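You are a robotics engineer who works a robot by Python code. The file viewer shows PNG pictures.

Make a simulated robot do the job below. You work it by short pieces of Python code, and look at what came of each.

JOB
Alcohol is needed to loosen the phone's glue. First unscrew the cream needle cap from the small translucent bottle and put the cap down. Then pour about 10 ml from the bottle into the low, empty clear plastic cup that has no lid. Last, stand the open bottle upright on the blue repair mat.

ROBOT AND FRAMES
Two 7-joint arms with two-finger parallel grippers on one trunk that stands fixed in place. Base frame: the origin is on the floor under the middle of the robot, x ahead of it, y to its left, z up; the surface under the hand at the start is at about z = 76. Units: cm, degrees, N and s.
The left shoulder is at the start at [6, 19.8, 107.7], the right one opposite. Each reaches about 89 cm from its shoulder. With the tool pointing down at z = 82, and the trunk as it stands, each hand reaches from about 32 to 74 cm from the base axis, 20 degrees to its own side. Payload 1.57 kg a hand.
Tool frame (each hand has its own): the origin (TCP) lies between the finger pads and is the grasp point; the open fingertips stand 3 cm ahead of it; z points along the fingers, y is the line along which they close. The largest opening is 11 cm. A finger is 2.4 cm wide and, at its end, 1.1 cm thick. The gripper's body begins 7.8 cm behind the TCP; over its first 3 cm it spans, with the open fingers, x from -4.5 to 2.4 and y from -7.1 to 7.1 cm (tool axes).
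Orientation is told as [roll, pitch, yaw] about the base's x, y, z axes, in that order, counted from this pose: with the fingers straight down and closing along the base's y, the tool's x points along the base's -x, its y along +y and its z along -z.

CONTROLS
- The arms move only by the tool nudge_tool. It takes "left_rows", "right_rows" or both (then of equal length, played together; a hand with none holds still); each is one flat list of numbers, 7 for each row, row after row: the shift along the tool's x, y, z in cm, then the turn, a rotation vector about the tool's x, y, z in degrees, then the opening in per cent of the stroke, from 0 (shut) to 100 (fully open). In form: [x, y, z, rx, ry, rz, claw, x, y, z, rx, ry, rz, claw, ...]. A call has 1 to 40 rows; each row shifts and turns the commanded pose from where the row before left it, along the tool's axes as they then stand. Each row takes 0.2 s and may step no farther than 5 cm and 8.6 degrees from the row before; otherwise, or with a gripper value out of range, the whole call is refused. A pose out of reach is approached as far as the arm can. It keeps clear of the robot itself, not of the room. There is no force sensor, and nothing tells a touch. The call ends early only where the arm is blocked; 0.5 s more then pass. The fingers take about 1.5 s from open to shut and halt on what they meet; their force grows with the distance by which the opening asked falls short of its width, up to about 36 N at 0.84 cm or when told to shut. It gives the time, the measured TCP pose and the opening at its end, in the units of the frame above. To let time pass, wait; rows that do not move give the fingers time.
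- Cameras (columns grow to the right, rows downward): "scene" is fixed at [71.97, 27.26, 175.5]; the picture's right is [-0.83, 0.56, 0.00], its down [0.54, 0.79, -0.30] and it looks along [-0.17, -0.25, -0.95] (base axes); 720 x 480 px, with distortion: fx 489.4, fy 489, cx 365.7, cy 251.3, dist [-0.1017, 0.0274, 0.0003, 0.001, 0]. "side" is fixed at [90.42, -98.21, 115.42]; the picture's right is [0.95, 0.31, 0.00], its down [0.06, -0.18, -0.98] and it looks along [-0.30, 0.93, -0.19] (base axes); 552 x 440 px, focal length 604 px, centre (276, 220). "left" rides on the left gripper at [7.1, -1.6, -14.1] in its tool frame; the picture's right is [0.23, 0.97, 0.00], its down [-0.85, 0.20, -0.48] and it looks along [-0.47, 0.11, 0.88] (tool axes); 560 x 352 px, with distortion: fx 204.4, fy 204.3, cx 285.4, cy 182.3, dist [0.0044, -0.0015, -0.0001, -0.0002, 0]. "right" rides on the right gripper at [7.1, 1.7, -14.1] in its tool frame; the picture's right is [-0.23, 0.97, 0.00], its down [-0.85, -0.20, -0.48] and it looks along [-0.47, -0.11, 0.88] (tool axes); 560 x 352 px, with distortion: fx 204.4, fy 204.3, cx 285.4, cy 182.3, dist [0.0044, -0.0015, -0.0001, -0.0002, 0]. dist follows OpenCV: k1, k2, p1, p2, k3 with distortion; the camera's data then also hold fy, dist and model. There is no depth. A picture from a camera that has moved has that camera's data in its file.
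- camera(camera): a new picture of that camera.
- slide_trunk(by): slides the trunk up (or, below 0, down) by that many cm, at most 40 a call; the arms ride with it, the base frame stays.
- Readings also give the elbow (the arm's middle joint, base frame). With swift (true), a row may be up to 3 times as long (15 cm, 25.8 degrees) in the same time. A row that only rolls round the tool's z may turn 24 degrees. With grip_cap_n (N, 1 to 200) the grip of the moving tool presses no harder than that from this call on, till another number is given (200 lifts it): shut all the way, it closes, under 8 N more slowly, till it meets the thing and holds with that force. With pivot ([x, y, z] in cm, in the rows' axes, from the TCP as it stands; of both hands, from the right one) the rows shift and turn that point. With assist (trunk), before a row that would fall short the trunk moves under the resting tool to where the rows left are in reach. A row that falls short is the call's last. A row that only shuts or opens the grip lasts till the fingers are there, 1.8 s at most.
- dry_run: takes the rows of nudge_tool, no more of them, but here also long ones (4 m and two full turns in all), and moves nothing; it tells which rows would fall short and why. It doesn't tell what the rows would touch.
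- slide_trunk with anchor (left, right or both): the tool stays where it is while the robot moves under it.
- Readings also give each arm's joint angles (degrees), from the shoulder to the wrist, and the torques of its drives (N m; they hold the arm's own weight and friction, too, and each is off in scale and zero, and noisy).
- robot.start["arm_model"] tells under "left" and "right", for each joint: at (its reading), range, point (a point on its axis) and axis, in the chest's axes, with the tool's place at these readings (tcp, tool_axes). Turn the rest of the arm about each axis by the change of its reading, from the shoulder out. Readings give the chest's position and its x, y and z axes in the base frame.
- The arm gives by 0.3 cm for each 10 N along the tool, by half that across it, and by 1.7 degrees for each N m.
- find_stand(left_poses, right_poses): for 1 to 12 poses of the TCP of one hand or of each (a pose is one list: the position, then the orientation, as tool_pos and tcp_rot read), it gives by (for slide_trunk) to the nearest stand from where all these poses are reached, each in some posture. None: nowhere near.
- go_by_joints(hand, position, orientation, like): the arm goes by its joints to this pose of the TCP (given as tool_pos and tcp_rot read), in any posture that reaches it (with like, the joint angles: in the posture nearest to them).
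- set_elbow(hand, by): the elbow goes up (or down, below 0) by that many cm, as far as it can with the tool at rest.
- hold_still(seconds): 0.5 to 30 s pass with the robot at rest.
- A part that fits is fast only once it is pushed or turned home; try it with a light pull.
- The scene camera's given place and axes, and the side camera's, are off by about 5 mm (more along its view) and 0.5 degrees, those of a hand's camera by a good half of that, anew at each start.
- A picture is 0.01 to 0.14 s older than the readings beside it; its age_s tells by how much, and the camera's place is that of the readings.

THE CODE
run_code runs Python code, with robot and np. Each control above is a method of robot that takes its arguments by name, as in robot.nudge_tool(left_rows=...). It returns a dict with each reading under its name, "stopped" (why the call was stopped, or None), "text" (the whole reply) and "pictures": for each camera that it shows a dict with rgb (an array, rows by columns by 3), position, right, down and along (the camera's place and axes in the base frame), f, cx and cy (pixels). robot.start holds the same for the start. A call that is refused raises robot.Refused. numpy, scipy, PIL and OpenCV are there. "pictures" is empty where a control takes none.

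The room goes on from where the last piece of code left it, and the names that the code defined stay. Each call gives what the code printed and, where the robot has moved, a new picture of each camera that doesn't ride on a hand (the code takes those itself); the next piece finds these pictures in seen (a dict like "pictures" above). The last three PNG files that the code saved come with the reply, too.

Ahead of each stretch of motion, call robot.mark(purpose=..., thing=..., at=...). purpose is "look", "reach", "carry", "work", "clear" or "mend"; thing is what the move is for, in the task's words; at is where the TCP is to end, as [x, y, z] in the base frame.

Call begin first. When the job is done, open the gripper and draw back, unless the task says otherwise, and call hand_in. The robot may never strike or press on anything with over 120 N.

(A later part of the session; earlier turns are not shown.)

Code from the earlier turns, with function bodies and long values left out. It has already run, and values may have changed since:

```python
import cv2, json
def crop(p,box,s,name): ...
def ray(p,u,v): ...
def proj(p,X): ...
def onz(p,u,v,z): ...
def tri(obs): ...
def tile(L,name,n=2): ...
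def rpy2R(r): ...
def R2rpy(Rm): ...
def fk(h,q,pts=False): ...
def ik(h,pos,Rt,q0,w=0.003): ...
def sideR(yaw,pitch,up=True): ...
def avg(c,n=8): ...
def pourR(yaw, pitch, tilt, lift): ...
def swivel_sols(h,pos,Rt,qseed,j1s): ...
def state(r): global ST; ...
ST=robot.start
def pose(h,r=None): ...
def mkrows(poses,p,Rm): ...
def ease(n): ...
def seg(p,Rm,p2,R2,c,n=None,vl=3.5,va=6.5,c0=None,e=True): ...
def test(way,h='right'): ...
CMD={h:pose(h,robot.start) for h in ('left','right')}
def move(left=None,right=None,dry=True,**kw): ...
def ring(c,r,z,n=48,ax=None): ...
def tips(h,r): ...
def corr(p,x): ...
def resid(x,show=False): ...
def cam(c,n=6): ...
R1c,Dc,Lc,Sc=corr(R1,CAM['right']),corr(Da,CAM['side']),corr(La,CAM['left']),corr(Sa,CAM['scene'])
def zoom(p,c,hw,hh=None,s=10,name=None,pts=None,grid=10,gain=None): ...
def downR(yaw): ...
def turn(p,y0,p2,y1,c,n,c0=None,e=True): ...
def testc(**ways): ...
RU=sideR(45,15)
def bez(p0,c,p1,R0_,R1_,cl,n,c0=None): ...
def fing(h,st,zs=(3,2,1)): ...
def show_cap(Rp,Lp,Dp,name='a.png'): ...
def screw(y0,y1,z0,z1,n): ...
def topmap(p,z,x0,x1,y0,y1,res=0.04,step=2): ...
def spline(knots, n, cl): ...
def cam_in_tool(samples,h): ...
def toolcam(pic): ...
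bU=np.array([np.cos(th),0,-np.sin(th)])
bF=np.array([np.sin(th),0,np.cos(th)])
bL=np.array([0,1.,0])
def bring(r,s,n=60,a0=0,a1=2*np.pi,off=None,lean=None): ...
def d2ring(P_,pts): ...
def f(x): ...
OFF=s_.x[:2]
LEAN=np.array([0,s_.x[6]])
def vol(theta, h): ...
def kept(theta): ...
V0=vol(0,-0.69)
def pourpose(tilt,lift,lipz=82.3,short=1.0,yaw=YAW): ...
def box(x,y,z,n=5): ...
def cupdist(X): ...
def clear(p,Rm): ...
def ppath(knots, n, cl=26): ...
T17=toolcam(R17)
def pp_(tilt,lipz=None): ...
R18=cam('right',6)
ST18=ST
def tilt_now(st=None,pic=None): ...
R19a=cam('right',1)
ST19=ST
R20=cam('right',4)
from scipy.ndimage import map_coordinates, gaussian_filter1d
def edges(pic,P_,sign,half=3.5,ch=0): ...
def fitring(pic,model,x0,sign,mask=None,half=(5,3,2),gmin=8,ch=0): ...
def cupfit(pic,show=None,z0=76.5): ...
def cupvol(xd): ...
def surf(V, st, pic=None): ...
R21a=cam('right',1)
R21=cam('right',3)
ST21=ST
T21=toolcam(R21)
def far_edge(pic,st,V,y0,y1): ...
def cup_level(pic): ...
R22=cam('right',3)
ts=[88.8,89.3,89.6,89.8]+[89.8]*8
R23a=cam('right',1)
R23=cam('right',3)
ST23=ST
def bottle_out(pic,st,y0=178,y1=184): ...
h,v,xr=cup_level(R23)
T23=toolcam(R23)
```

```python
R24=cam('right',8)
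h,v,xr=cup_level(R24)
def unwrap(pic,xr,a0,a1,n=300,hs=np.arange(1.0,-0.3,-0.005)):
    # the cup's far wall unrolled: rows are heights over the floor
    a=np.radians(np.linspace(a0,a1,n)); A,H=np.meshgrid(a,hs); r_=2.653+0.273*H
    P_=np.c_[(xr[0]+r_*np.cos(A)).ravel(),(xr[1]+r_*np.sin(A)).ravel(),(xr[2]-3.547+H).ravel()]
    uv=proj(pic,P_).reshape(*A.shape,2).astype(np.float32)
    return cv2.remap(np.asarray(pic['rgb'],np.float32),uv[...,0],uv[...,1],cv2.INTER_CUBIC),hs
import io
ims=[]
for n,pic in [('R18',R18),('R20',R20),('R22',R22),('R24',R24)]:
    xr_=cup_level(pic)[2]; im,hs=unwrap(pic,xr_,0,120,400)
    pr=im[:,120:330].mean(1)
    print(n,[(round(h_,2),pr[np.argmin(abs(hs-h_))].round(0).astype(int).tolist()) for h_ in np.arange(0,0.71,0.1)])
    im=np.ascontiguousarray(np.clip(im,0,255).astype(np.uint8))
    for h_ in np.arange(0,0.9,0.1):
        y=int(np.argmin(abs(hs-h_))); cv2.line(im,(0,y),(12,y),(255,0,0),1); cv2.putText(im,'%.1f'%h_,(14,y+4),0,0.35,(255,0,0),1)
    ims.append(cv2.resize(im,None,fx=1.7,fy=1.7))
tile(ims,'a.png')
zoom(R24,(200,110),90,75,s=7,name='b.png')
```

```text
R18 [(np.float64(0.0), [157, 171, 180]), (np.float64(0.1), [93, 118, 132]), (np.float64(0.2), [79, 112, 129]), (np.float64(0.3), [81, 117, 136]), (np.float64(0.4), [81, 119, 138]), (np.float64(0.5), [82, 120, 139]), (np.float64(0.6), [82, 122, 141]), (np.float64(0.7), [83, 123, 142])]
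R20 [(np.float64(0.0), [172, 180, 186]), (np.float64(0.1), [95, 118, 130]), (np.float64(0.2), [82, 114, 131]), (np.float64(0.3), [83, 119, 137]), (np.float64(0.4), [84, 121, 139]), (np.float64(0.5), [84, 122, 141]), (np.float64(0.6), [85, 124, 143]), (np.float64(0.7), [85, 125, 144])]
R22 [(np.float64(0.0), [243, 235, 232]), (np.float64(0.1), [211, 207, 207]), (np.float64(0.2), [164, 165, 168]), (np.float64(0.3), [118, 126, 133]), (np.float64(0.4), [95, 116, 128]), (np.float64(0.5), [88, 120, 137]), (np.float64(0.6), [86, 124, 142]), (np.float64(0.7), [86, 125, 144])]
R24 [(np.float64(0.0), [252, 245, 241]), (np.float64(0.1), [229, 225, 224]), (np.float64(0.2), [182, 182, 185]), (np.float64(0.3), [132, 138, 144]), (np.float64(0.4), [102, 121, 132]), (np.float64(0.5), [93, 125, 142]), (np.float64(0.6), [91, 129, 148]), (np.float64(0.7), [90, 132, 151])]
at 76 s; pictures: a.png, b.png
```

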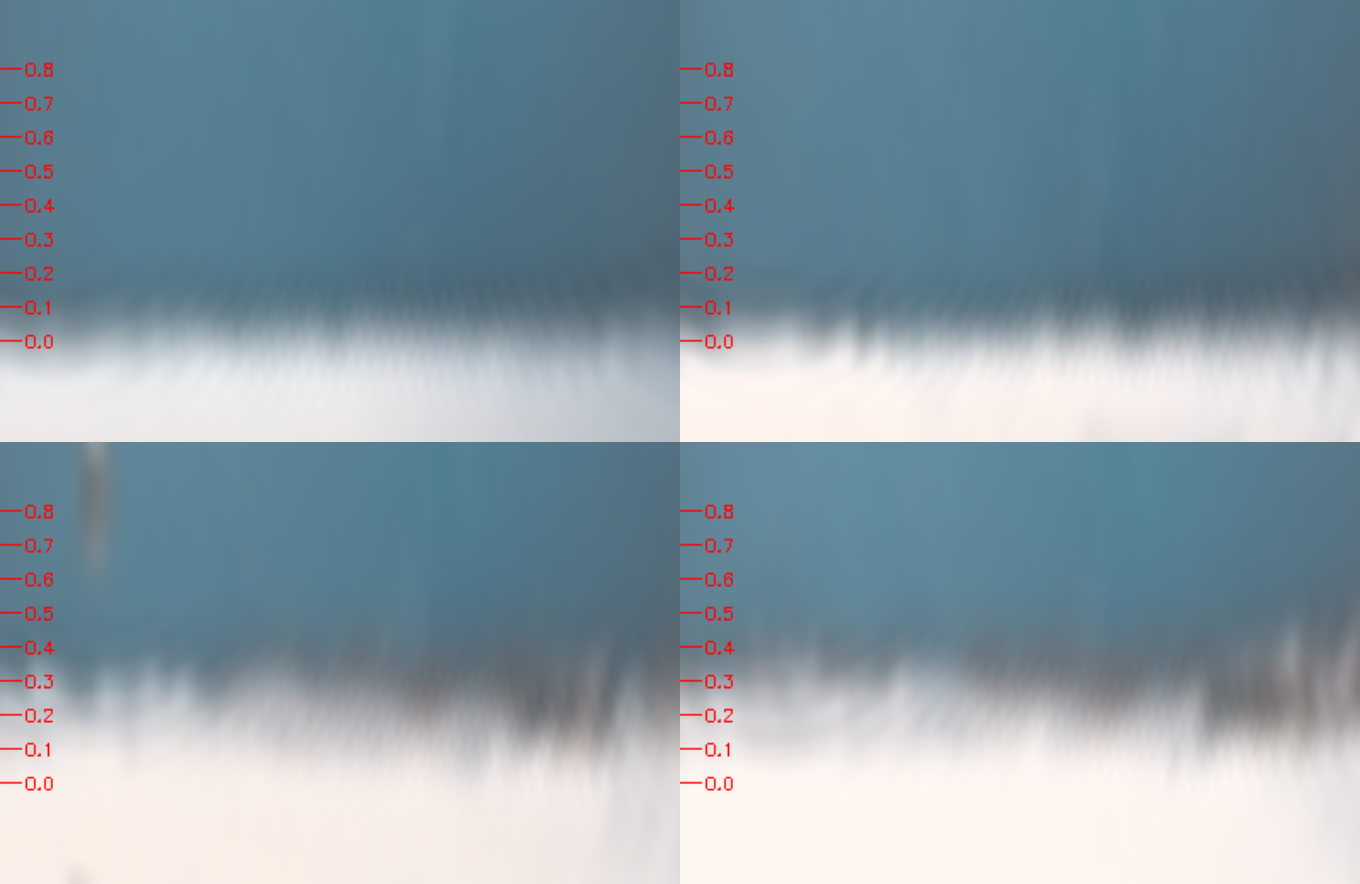

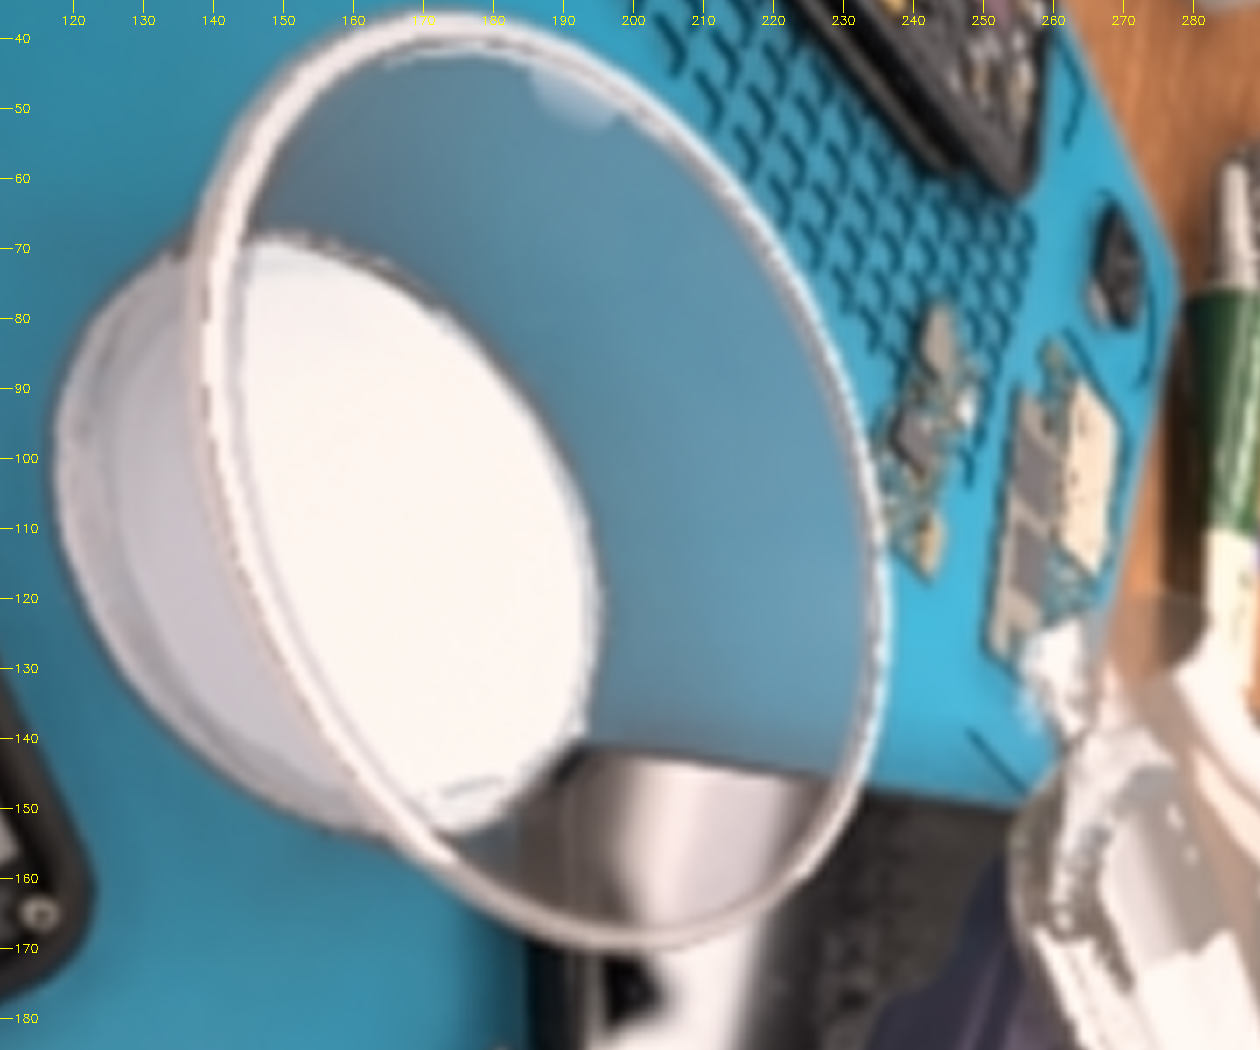

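```python
ts=[90.3,90.7,90.9]+[90.9]*7
r=move(right=[(*pp_(t_),26) for t_ in ts])
R25=cam('right',4); ST25=ST
print('tilt',tilt_now(ST25,R25),'bottle',bottle_out(R25,ST25),'cup',cup_level(R25)[:2])
def uw(pic):
    xr_=cup_level(pic)[2]; im,hs=unwrap(pic,xr_,0,120,400)
    im=np.ascontiguousarray(np.clip(im,0,255).astype(np.uint8))
    for h_ in np.arange(0,0.9,0.1):
        y=int(np.argmin(abs(hs-h_))); cv2.line(im,(0,y),(12,y),(255,0,0),1); cv2.putText(im,'%.1f'%h_,(14,y+4),0,0.35,(255,0,0),1)
    return cv2.resize(im,None,fx=1.7,fy=1.7)
tile([uw(R24),uw(R25)],'a.png')
zoom(R25,(215,130),105,100,s=6,name='b.png')
```

```text
right [75.81 20.09 84.29] [70.6, -5.9, -44.2] w 3.45 err [-0.05 -0.11  0.17] [-0.14  0.21 -0.07] q [-17.4, 82.9, 1.3, 56.0, 133.7, 21.2, -80.3] tau [-6.86, -21.07, 3.47, -7.29, 0.04, 1.29, 0.02]
t 77.9 stopped None chest [0.23, 0.16, 107.71]
tilt [90.79 90.76] bottle 9.01 cup (np.float64(0.404), np.float64(9.31))
at 78 s; pictures: scene, side, a.png, b.png
```

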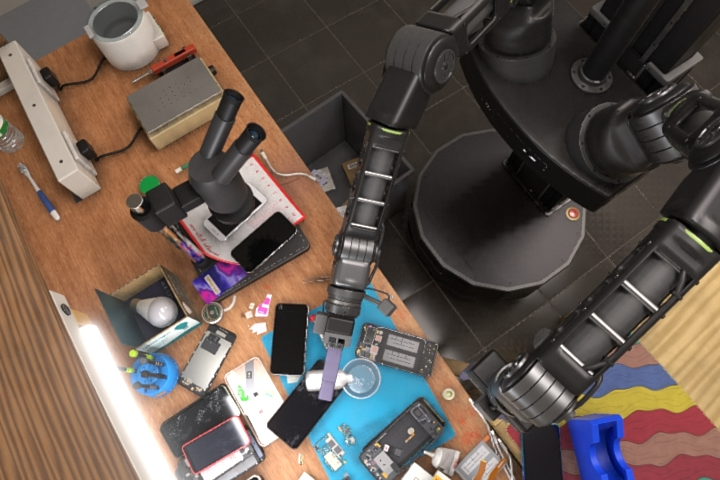

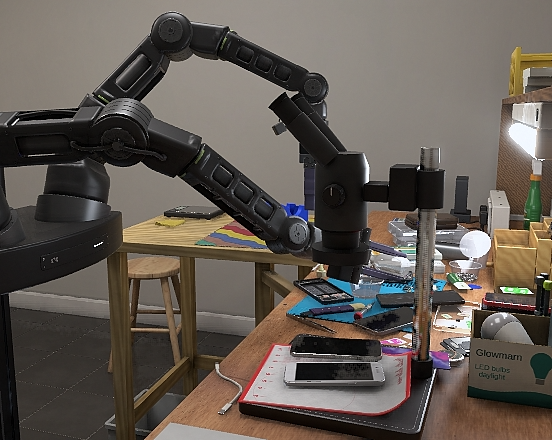

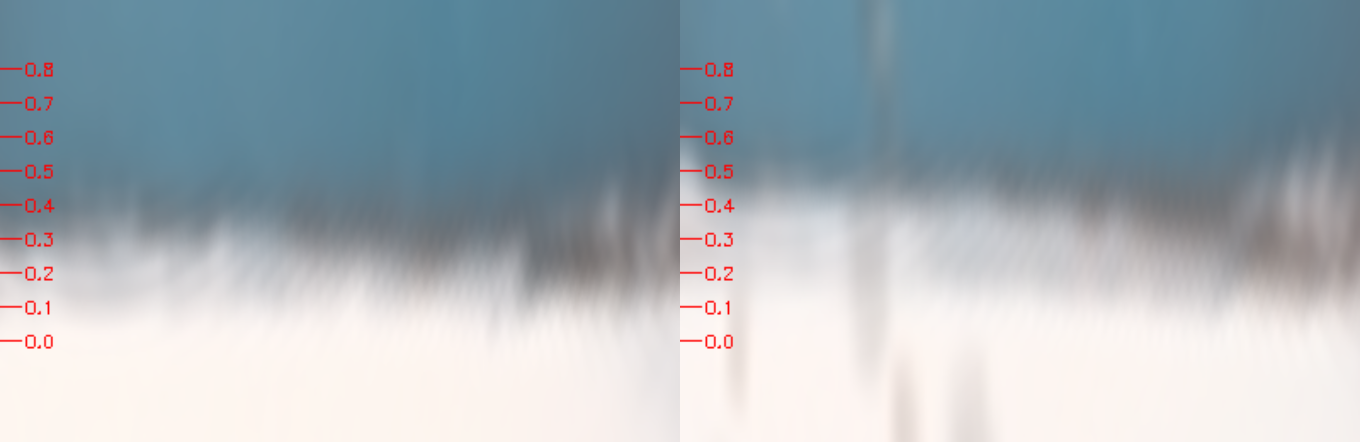

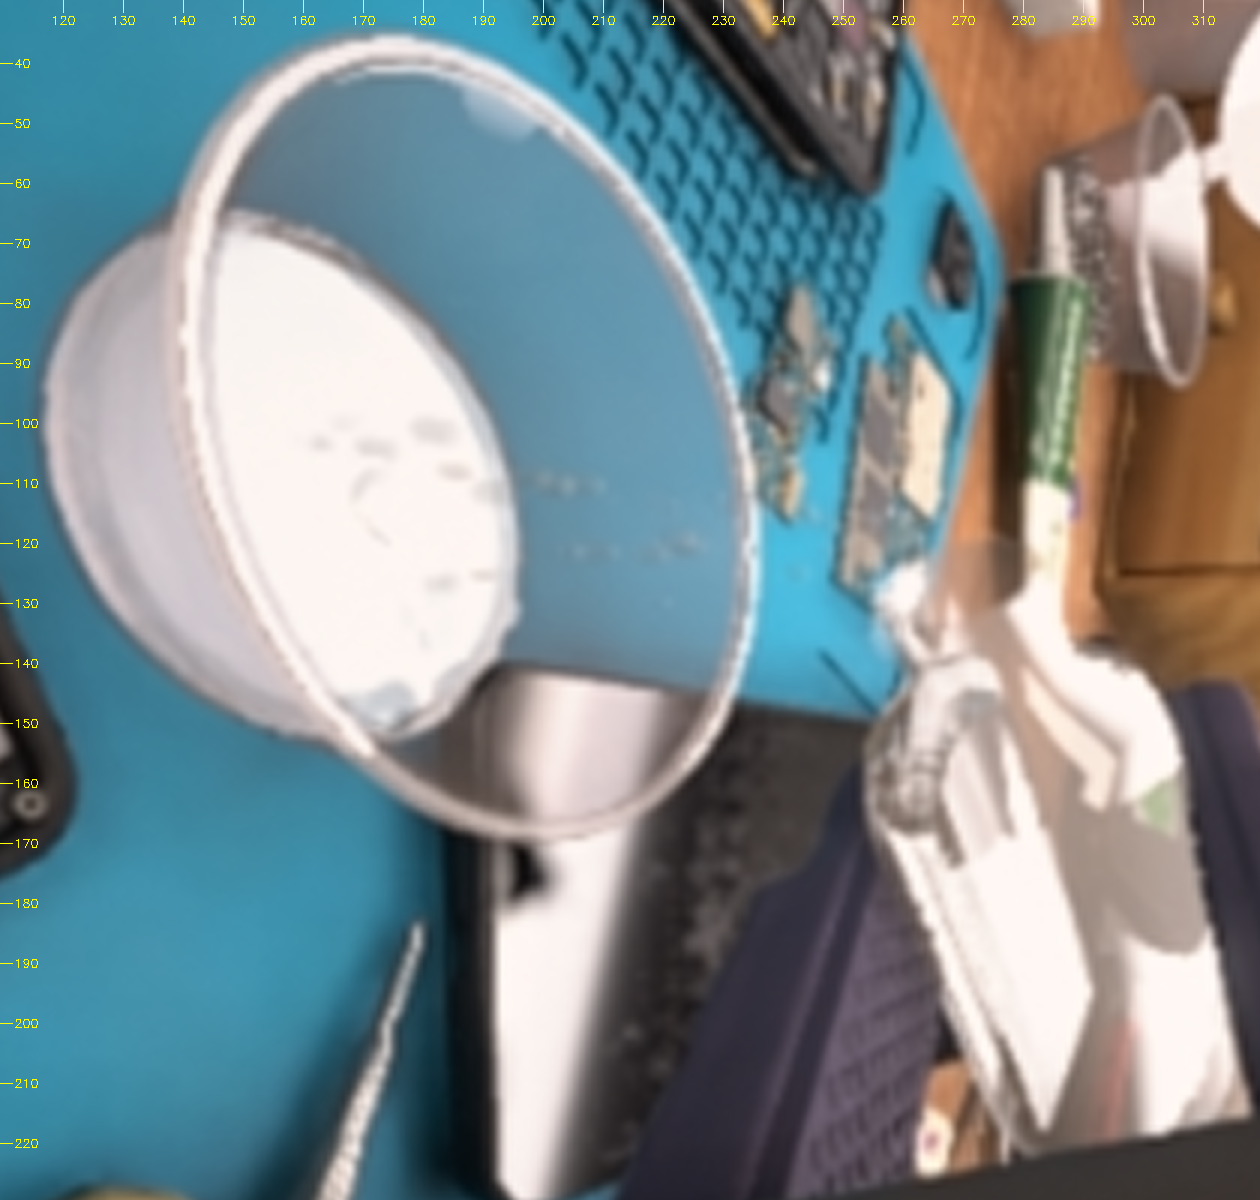

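```python
PB=np.array([61.6,12.2,80.2])
robot.mark(purpose='carry',thing='small translucent bottle',at=PB.tolist())
kn=[(0,*pp_(90.9)[0],60,90.9,20),(2,*pp_(81)[0],60,81,20),(4,*(pp_(69)[0]+[0,-0.1,0.15]),60,69,20),(7,*(pp_(52)[0]*[1,1,0]+[-0.5,-1.4,85.4]),59,50,17),(12,69.3,14.0,85.8,54,19,8),(16,63.2,12.3,84.0,47,2,1),(19,*(PB+[0,0,1.8]),45,0,0)]
wp=ppath(kn,20)
print(min(clear(a,b)['fing_cup'] for a,b,c in wp),min(clear(a,b)['bot_cup'] for a,b,c in wp),min(clear(a,b)['zb'] for a,b,c in wp),min(clear(a,b)['zbot'] for a,b,c in wp))
r=move(right=wp)
R26=cam('right',8); S26=cam('scene',4); L26=cam('left',4); ST26=ST
T26=toolcam(R26)
zoom(T26,(283,170),38,58,s=10,name='a.png',grid=5,pts=np.vstack([bring(0.82,4.44,50),bring(1.74,-0.69,70),bring(1.74,-0.69-10/9.45,70)]))
crop(R26,(0,0,560,352),2.4,'b.png')
zoom(L26,(130,125),80,70,s=7,name='c.png',pts=ring(PB,1.8,76.35,40))
```

```text
0.91 2.33 79.7 78.3
right [61.73 12.11 82.04] [0.4, 74.7, -134.5] w 3.45 err [ 0.13 -0.09  0.04] [-0.29  0.14  0.11] q [1.6, 68.1, 13.9, 102.3, 147.2, 45.6, -22.3] tau [-6.12, -16.13, 6.62, -3.08, -0.45, 1.29, -0.03]
t 83.6 stopped None chest [0.21, 0.12, 107.71]
at 84 s; pictures: scene, side, a.png, b.png, c.png
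```

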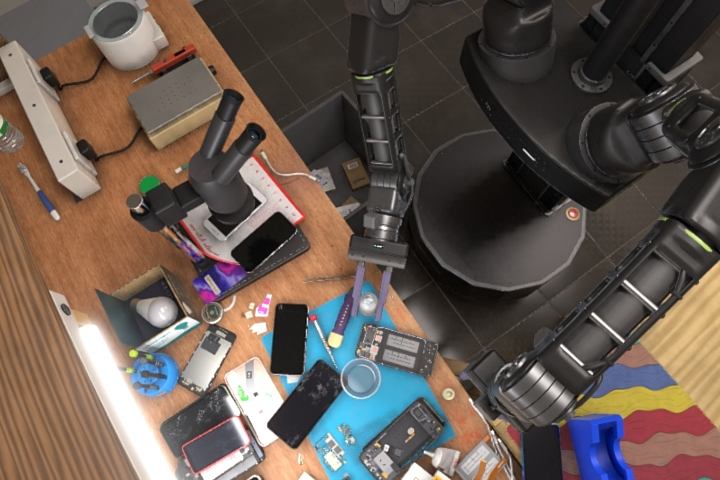

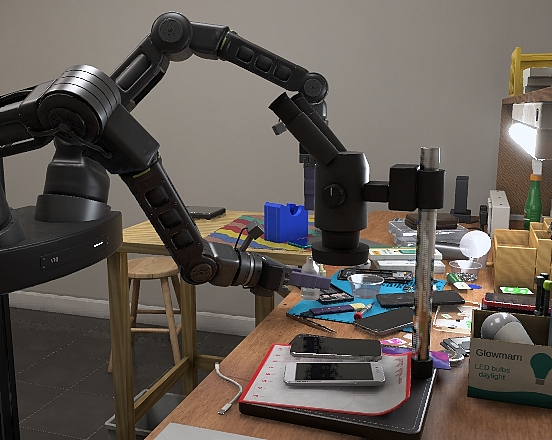

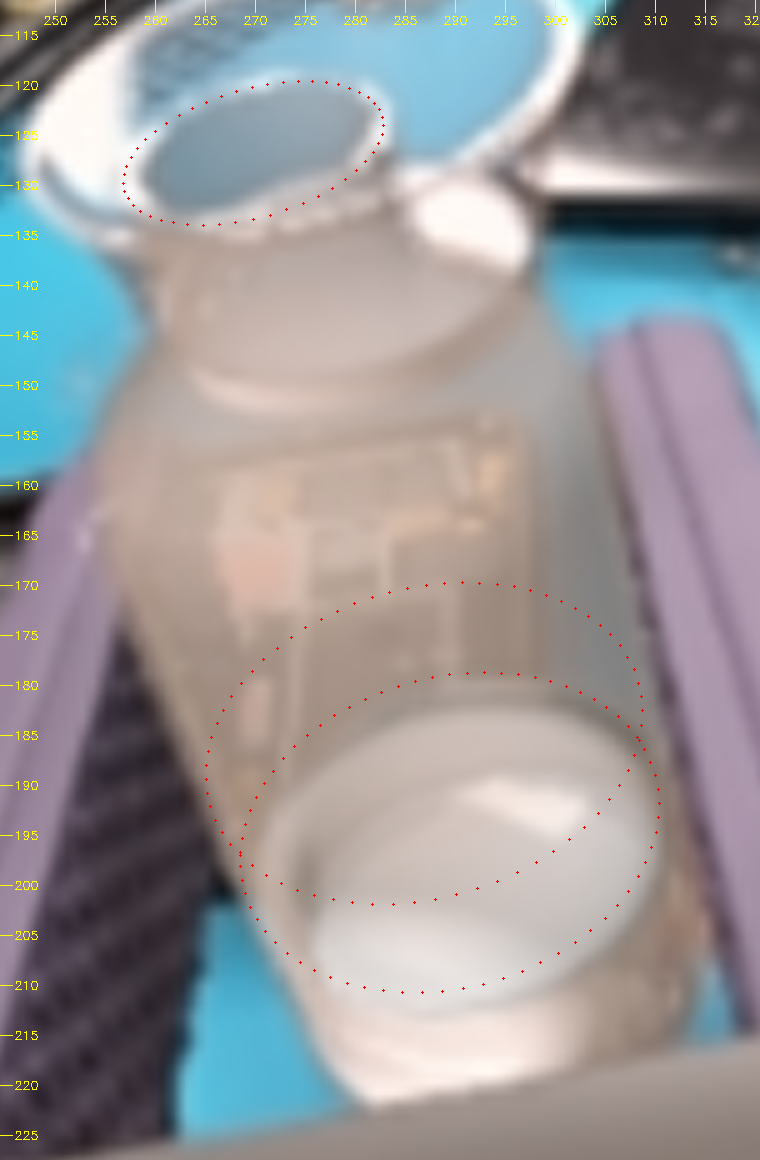

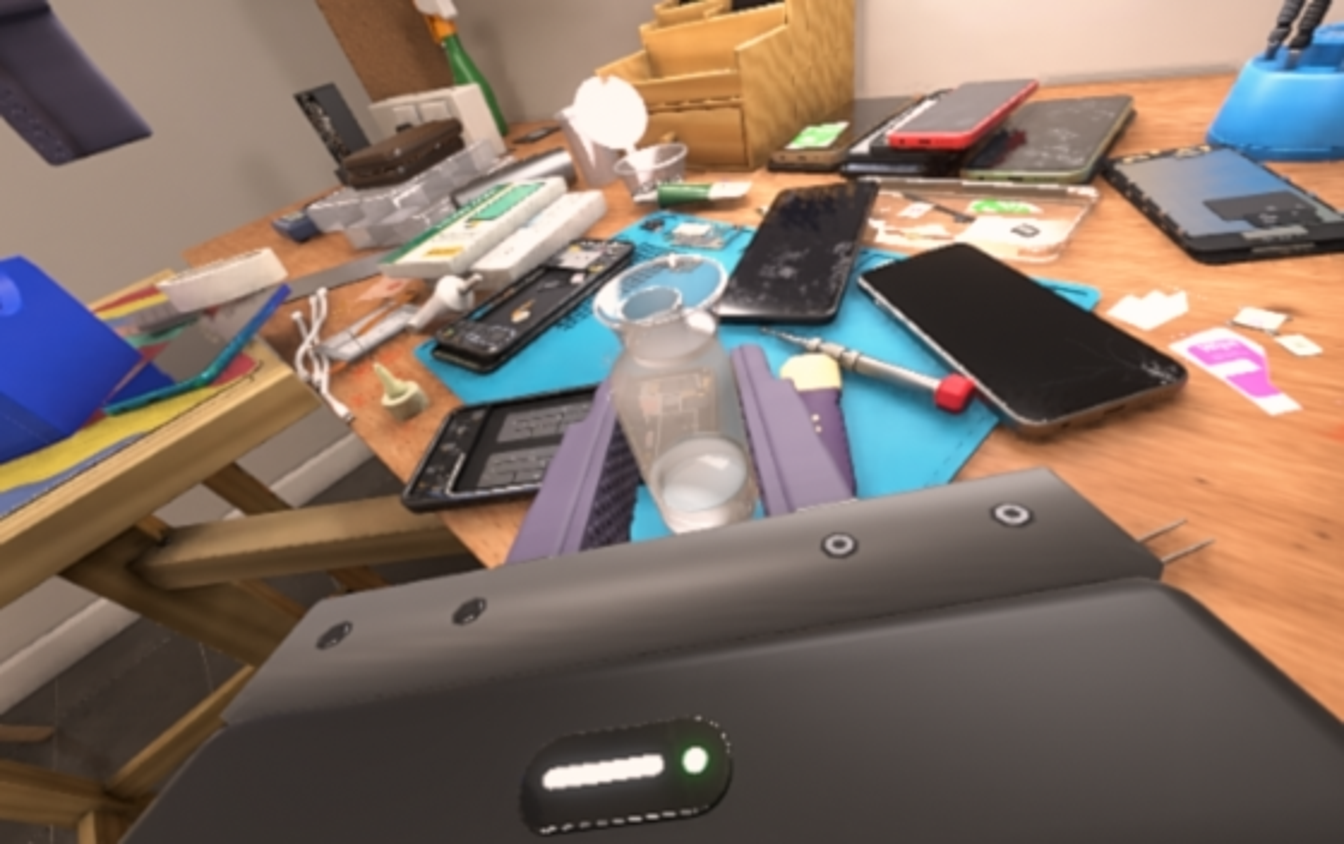

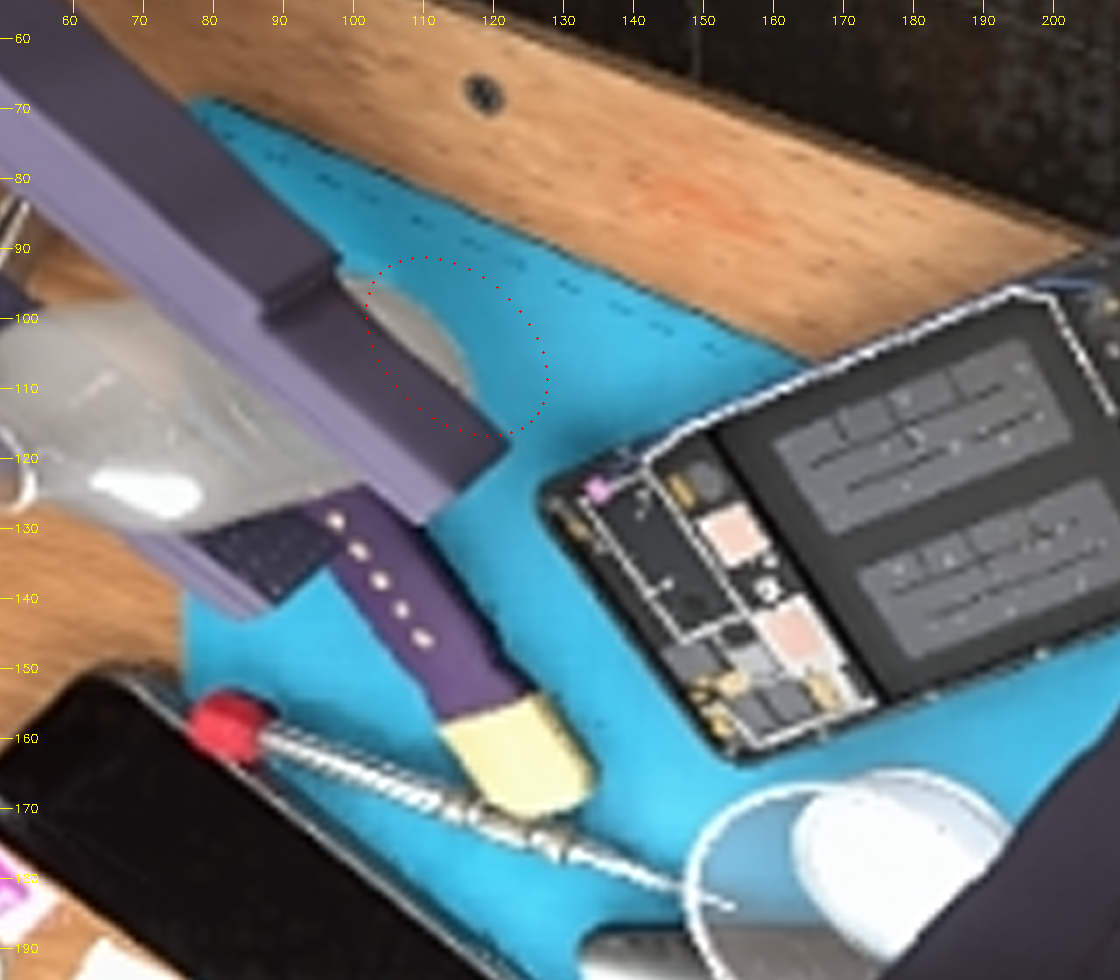

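```python
R27=cam('right',10); T27=toolcam(R27)
def unwrap_b(T,a0,a1,r_=1.74,hs=np.arange(0.2,-2.9,-0.005),n=120):
    a=np.radians(np.linspace(a0,a1,n)); A,H=np.meshgrid(a,hs)
    u=bU+np.radians(LEAN[1])*bL
    P_=OFF[0]*bF+OFF[1]*bL+H.reshape(-1,1)*u+r_*np.cos(A).reshape(-1,1)*bF+r_*np.sin(A).reshape(-1,1)*bL
    uv=proj(T,P_).reshape(*A.shape,2).astype(np.float32)
    im=cv2.remap(np.asarray(T['rgb'],np.float32),uv[...,0],uv[...,1],cv2.INTER_CUBIC)
    im=np.ascontiguousarray(np.clip((im-110)*2,0,255).astype(np.uint8))
    for h_ in np.arange(0,-2.9,-0.2):
        y=int(np.argmin(abs(hs-h_))); cv2.line(im,(0,y),(8,y),(255,0,0),1); cv2.putText(im,'%.1f'%h_,(10,y+4),0,0.35,(255,0,0),1)
    return im
tile([unwrap_b(T_,a0,a0+120,n=300) for a0 in (-60,120) for T_ in (T17,T27)],'a.png',4)
tile([zoom(T17,(288,192),28,30,s=12,grid=5,gain=(110,240)),zoom(T27,(288,192),28,30,s=12,grid=5,gain=(110,240))],'b.png')
D27=cam('side',8)
tile([zoom(Dc,(365,287),24,18,s=14,grid=5),zoom(D27,(365,287),24,18,s=14,grid=5),zoom(Dc,(262,325),24,18,s=14,grid=5),zoom(D27,(311,285),24,18,s=14,grid=5)],'c.png')
```

```text
at 84 s; pictures: a.png, b.png, c.png
```

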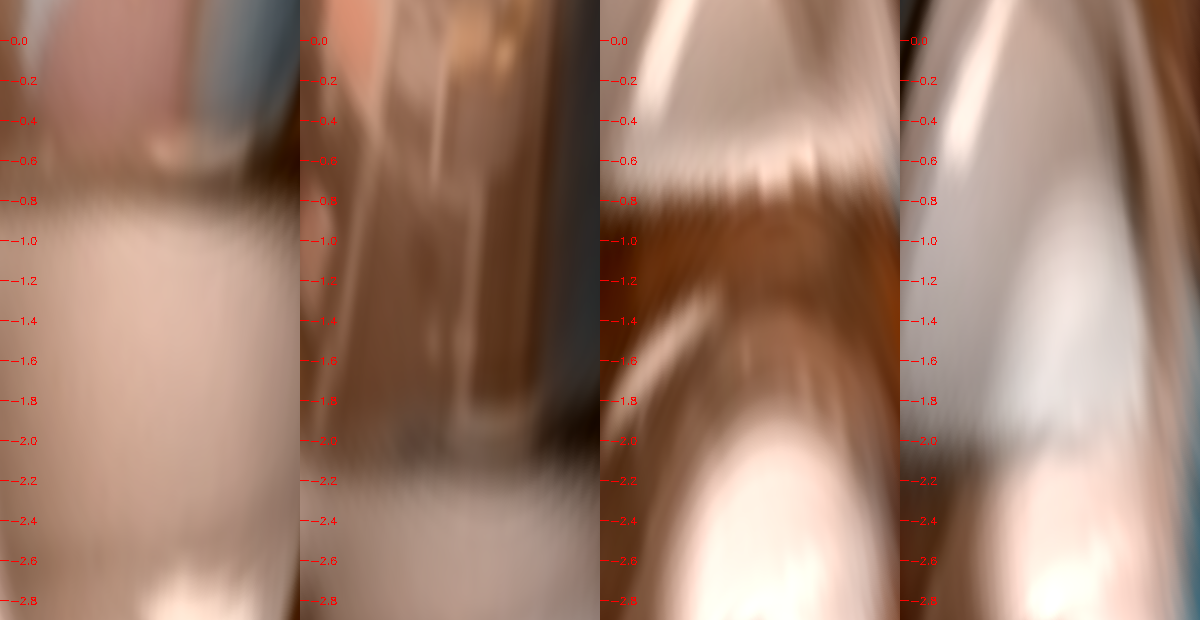

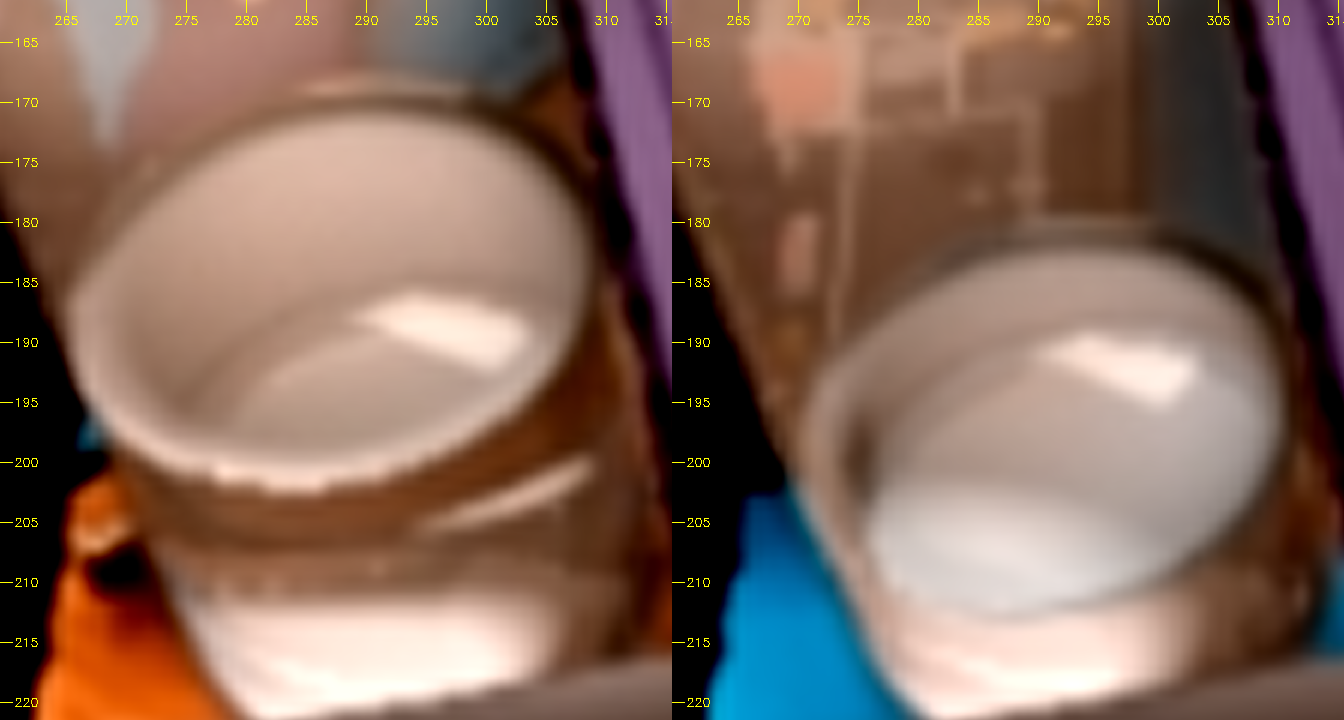

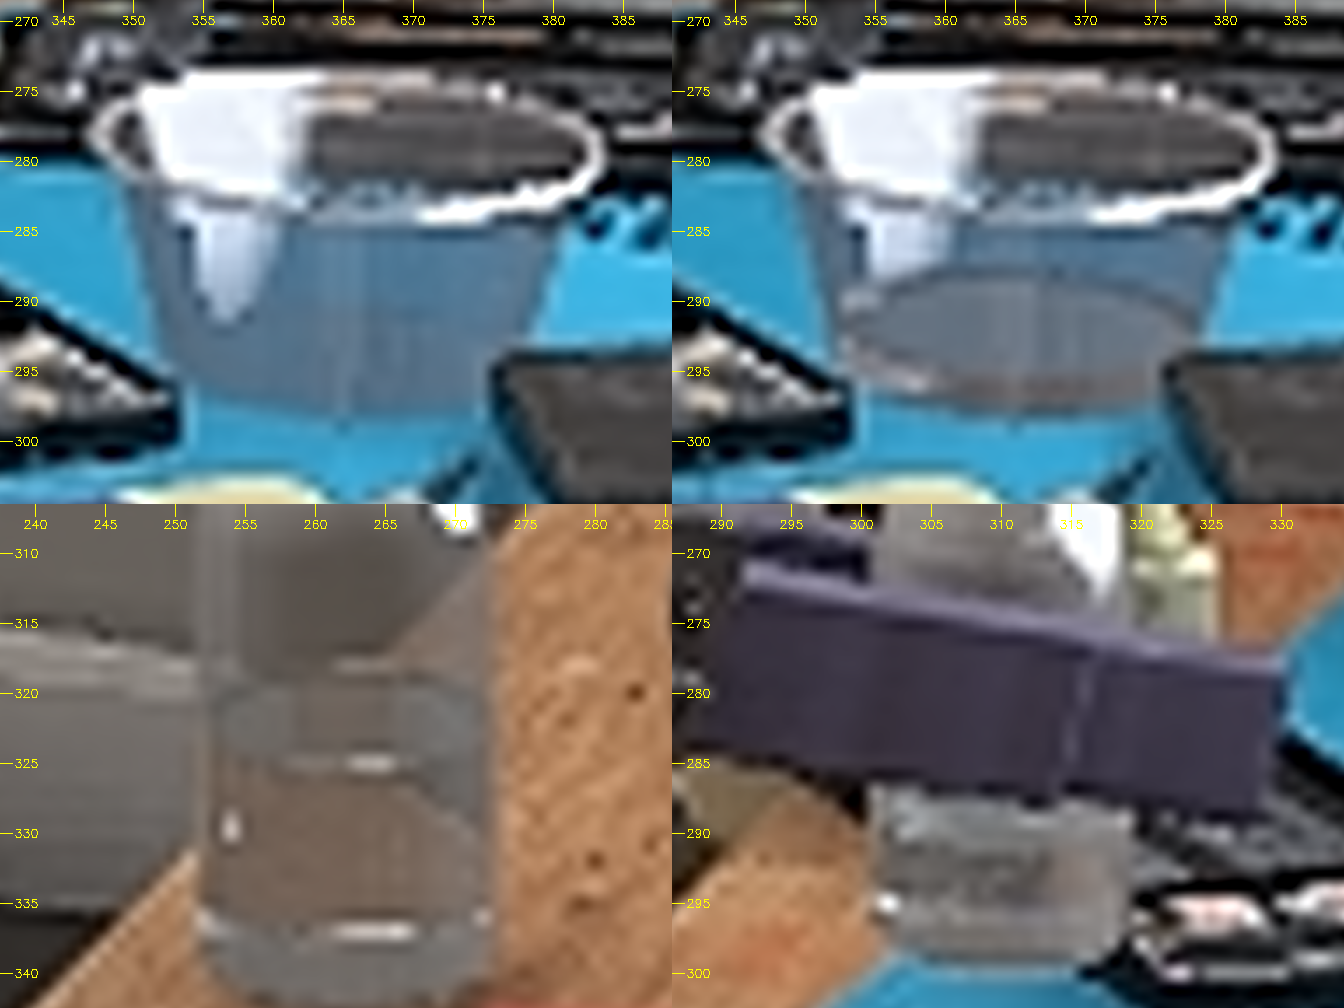

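```python
PB=np.array([61.4,12.35,80.17])
robot.mark(purpose='carry',thing='small translucent bottle',at=PB.tolist())
p0=CMD['right'][0]
r=move(right=bez(p0,PB+[0,0,0.6],PB,RU,RU,26,6))
R28=cam('right',4); L28=cam('left',4); D28=cam('side',4)
tile([zoom(toolcam(R28),(283,170),60,60,s=5,pts=bring(0.82,4.44,50)),zoom(L28,(105,110),50,50,s=6,pts=ring(PB,1.6,76.35,40)),zoom(D28,(311,290),30,30,s=10,pts=ring(PB,1.5,76.35,40)),zoom(D28,(311,290),30,30,s=10)],'a.png')
```

```text
right [61.45 12.32 80.18] [0.3, 74.8, -134.5] w 3.45 err [ 0.05 -0.03  0.01] [-0.2   0.09  0.21] q [1.8, 70.9, 13.3, 100.5, 146.3, 46.7, -22.4] tau [-5.12, -15.0, 5.04, -2.88, -0.17, 0.81, -0.06]
t 85.2 stopped None chest [0.18, 0.12, 107.71]
at 85 s; pictures: scene, side, a.png
```

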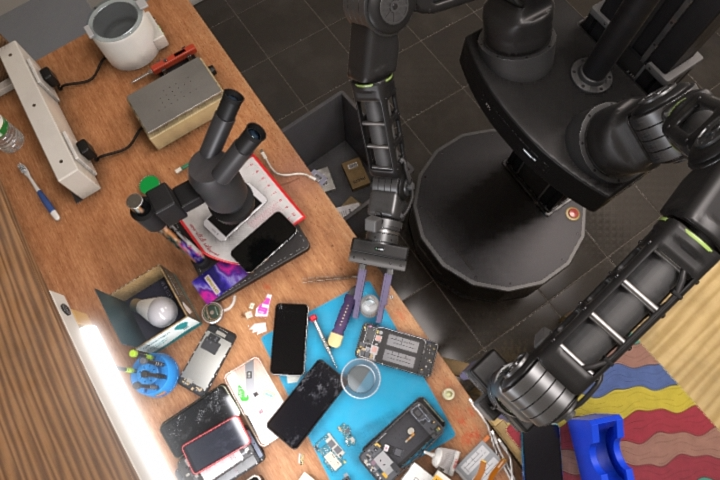

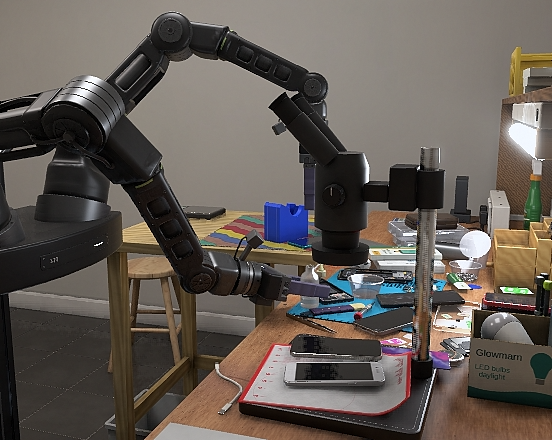

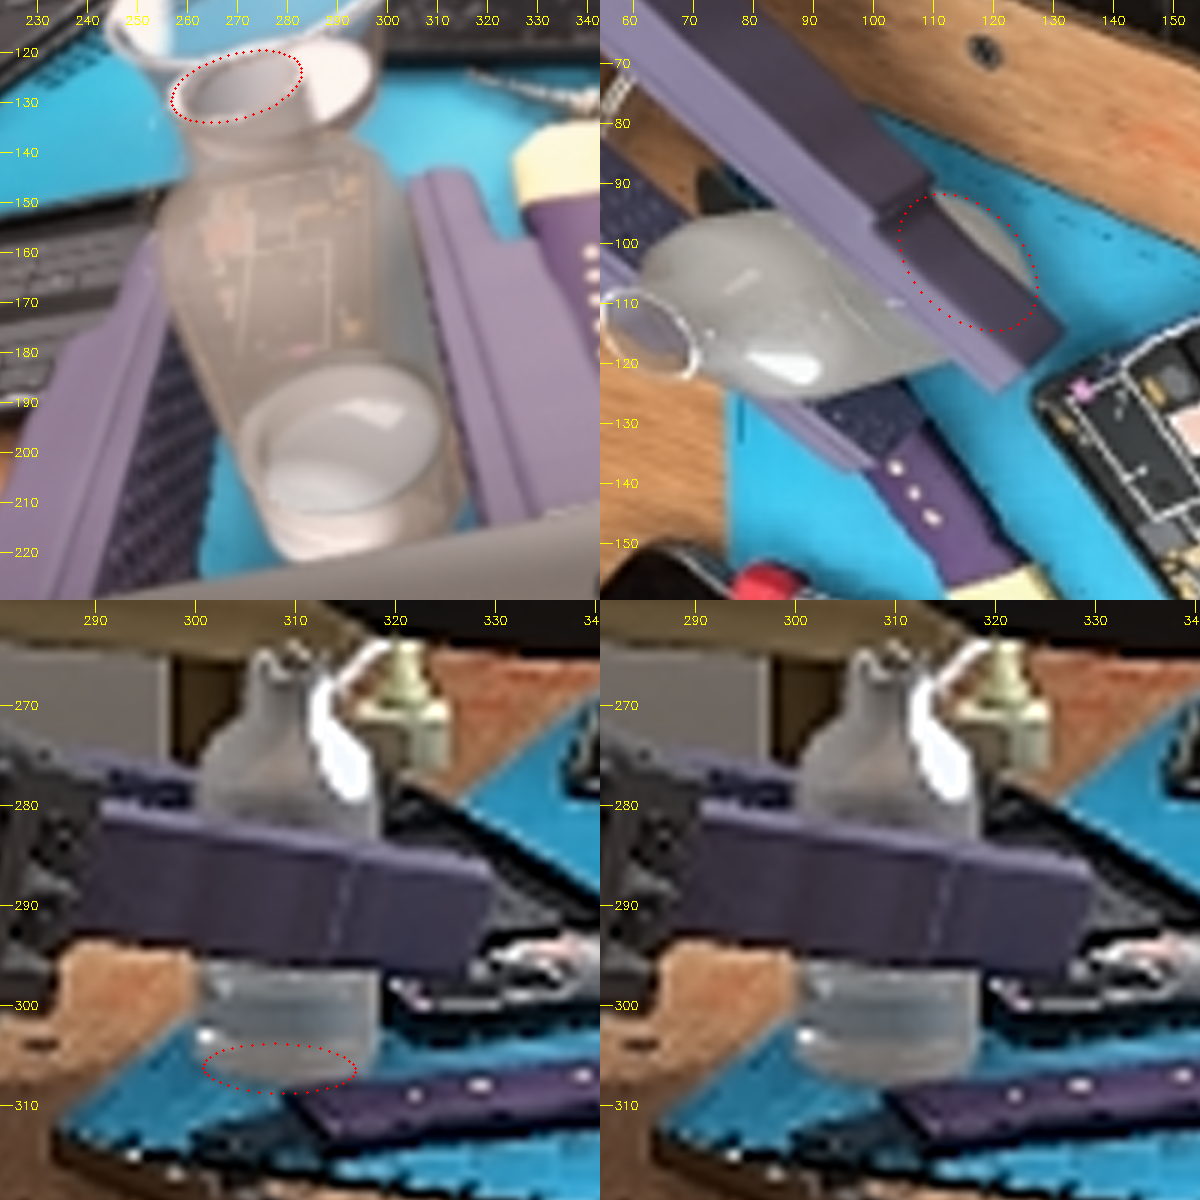

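```python
f45=np.array([1,1,0])/np.sqrt(2)
PE=PB-14*f45+[0,0,7]
robot.mark(purpose='clear',thing='small translucent bottle',at=PE.round(1).tolist())
w=[(PB,RU,56),(PB,RU,56)]+bez(PB,PB-8*f45+[0,0,1.5],PE,RU,RU,56,9)
w=[(a,b,c if i<7 else 56+(i-6)*11) for i,(a,b,c) in enumerate(w)]
r=move(right=w)
R29=cam('right',6); L29=cam('left',6); D29=cam('side',8); S29=cam('scene',6)
crop(R29,(140,40,420,220),4.5,'a.png')
tile([zoom(Sc,(365,320),110,110,s=3,grid=0),zoom(S29,(365,320),110,110,s=3,grid=0)],'b.png')
tile([zoom(D29,(345,295),60,40,s=8,grid=10),zoom(L29,(150,140),96,64,s=5,grid=0)],'c.png',1)
```

```text
right [51.61  2.31 87.21] [-0.4, 74.9, -135.2] w 10.98 err [ 0.11 -0.14  0.04] [0.   0.14 0.19] q [11.0, 47.8, 10.9, 132.6, 141.0, 56.1, -23.1] tau [-4.34, -12.61, 4.48, -1.08, -0.68, 1.29, -0.02]
t 88.5 stopped None chest [0.2, 0.02, 107.78]
at 89 s; pictures: scene, side, a.png, b.png, c.png
```

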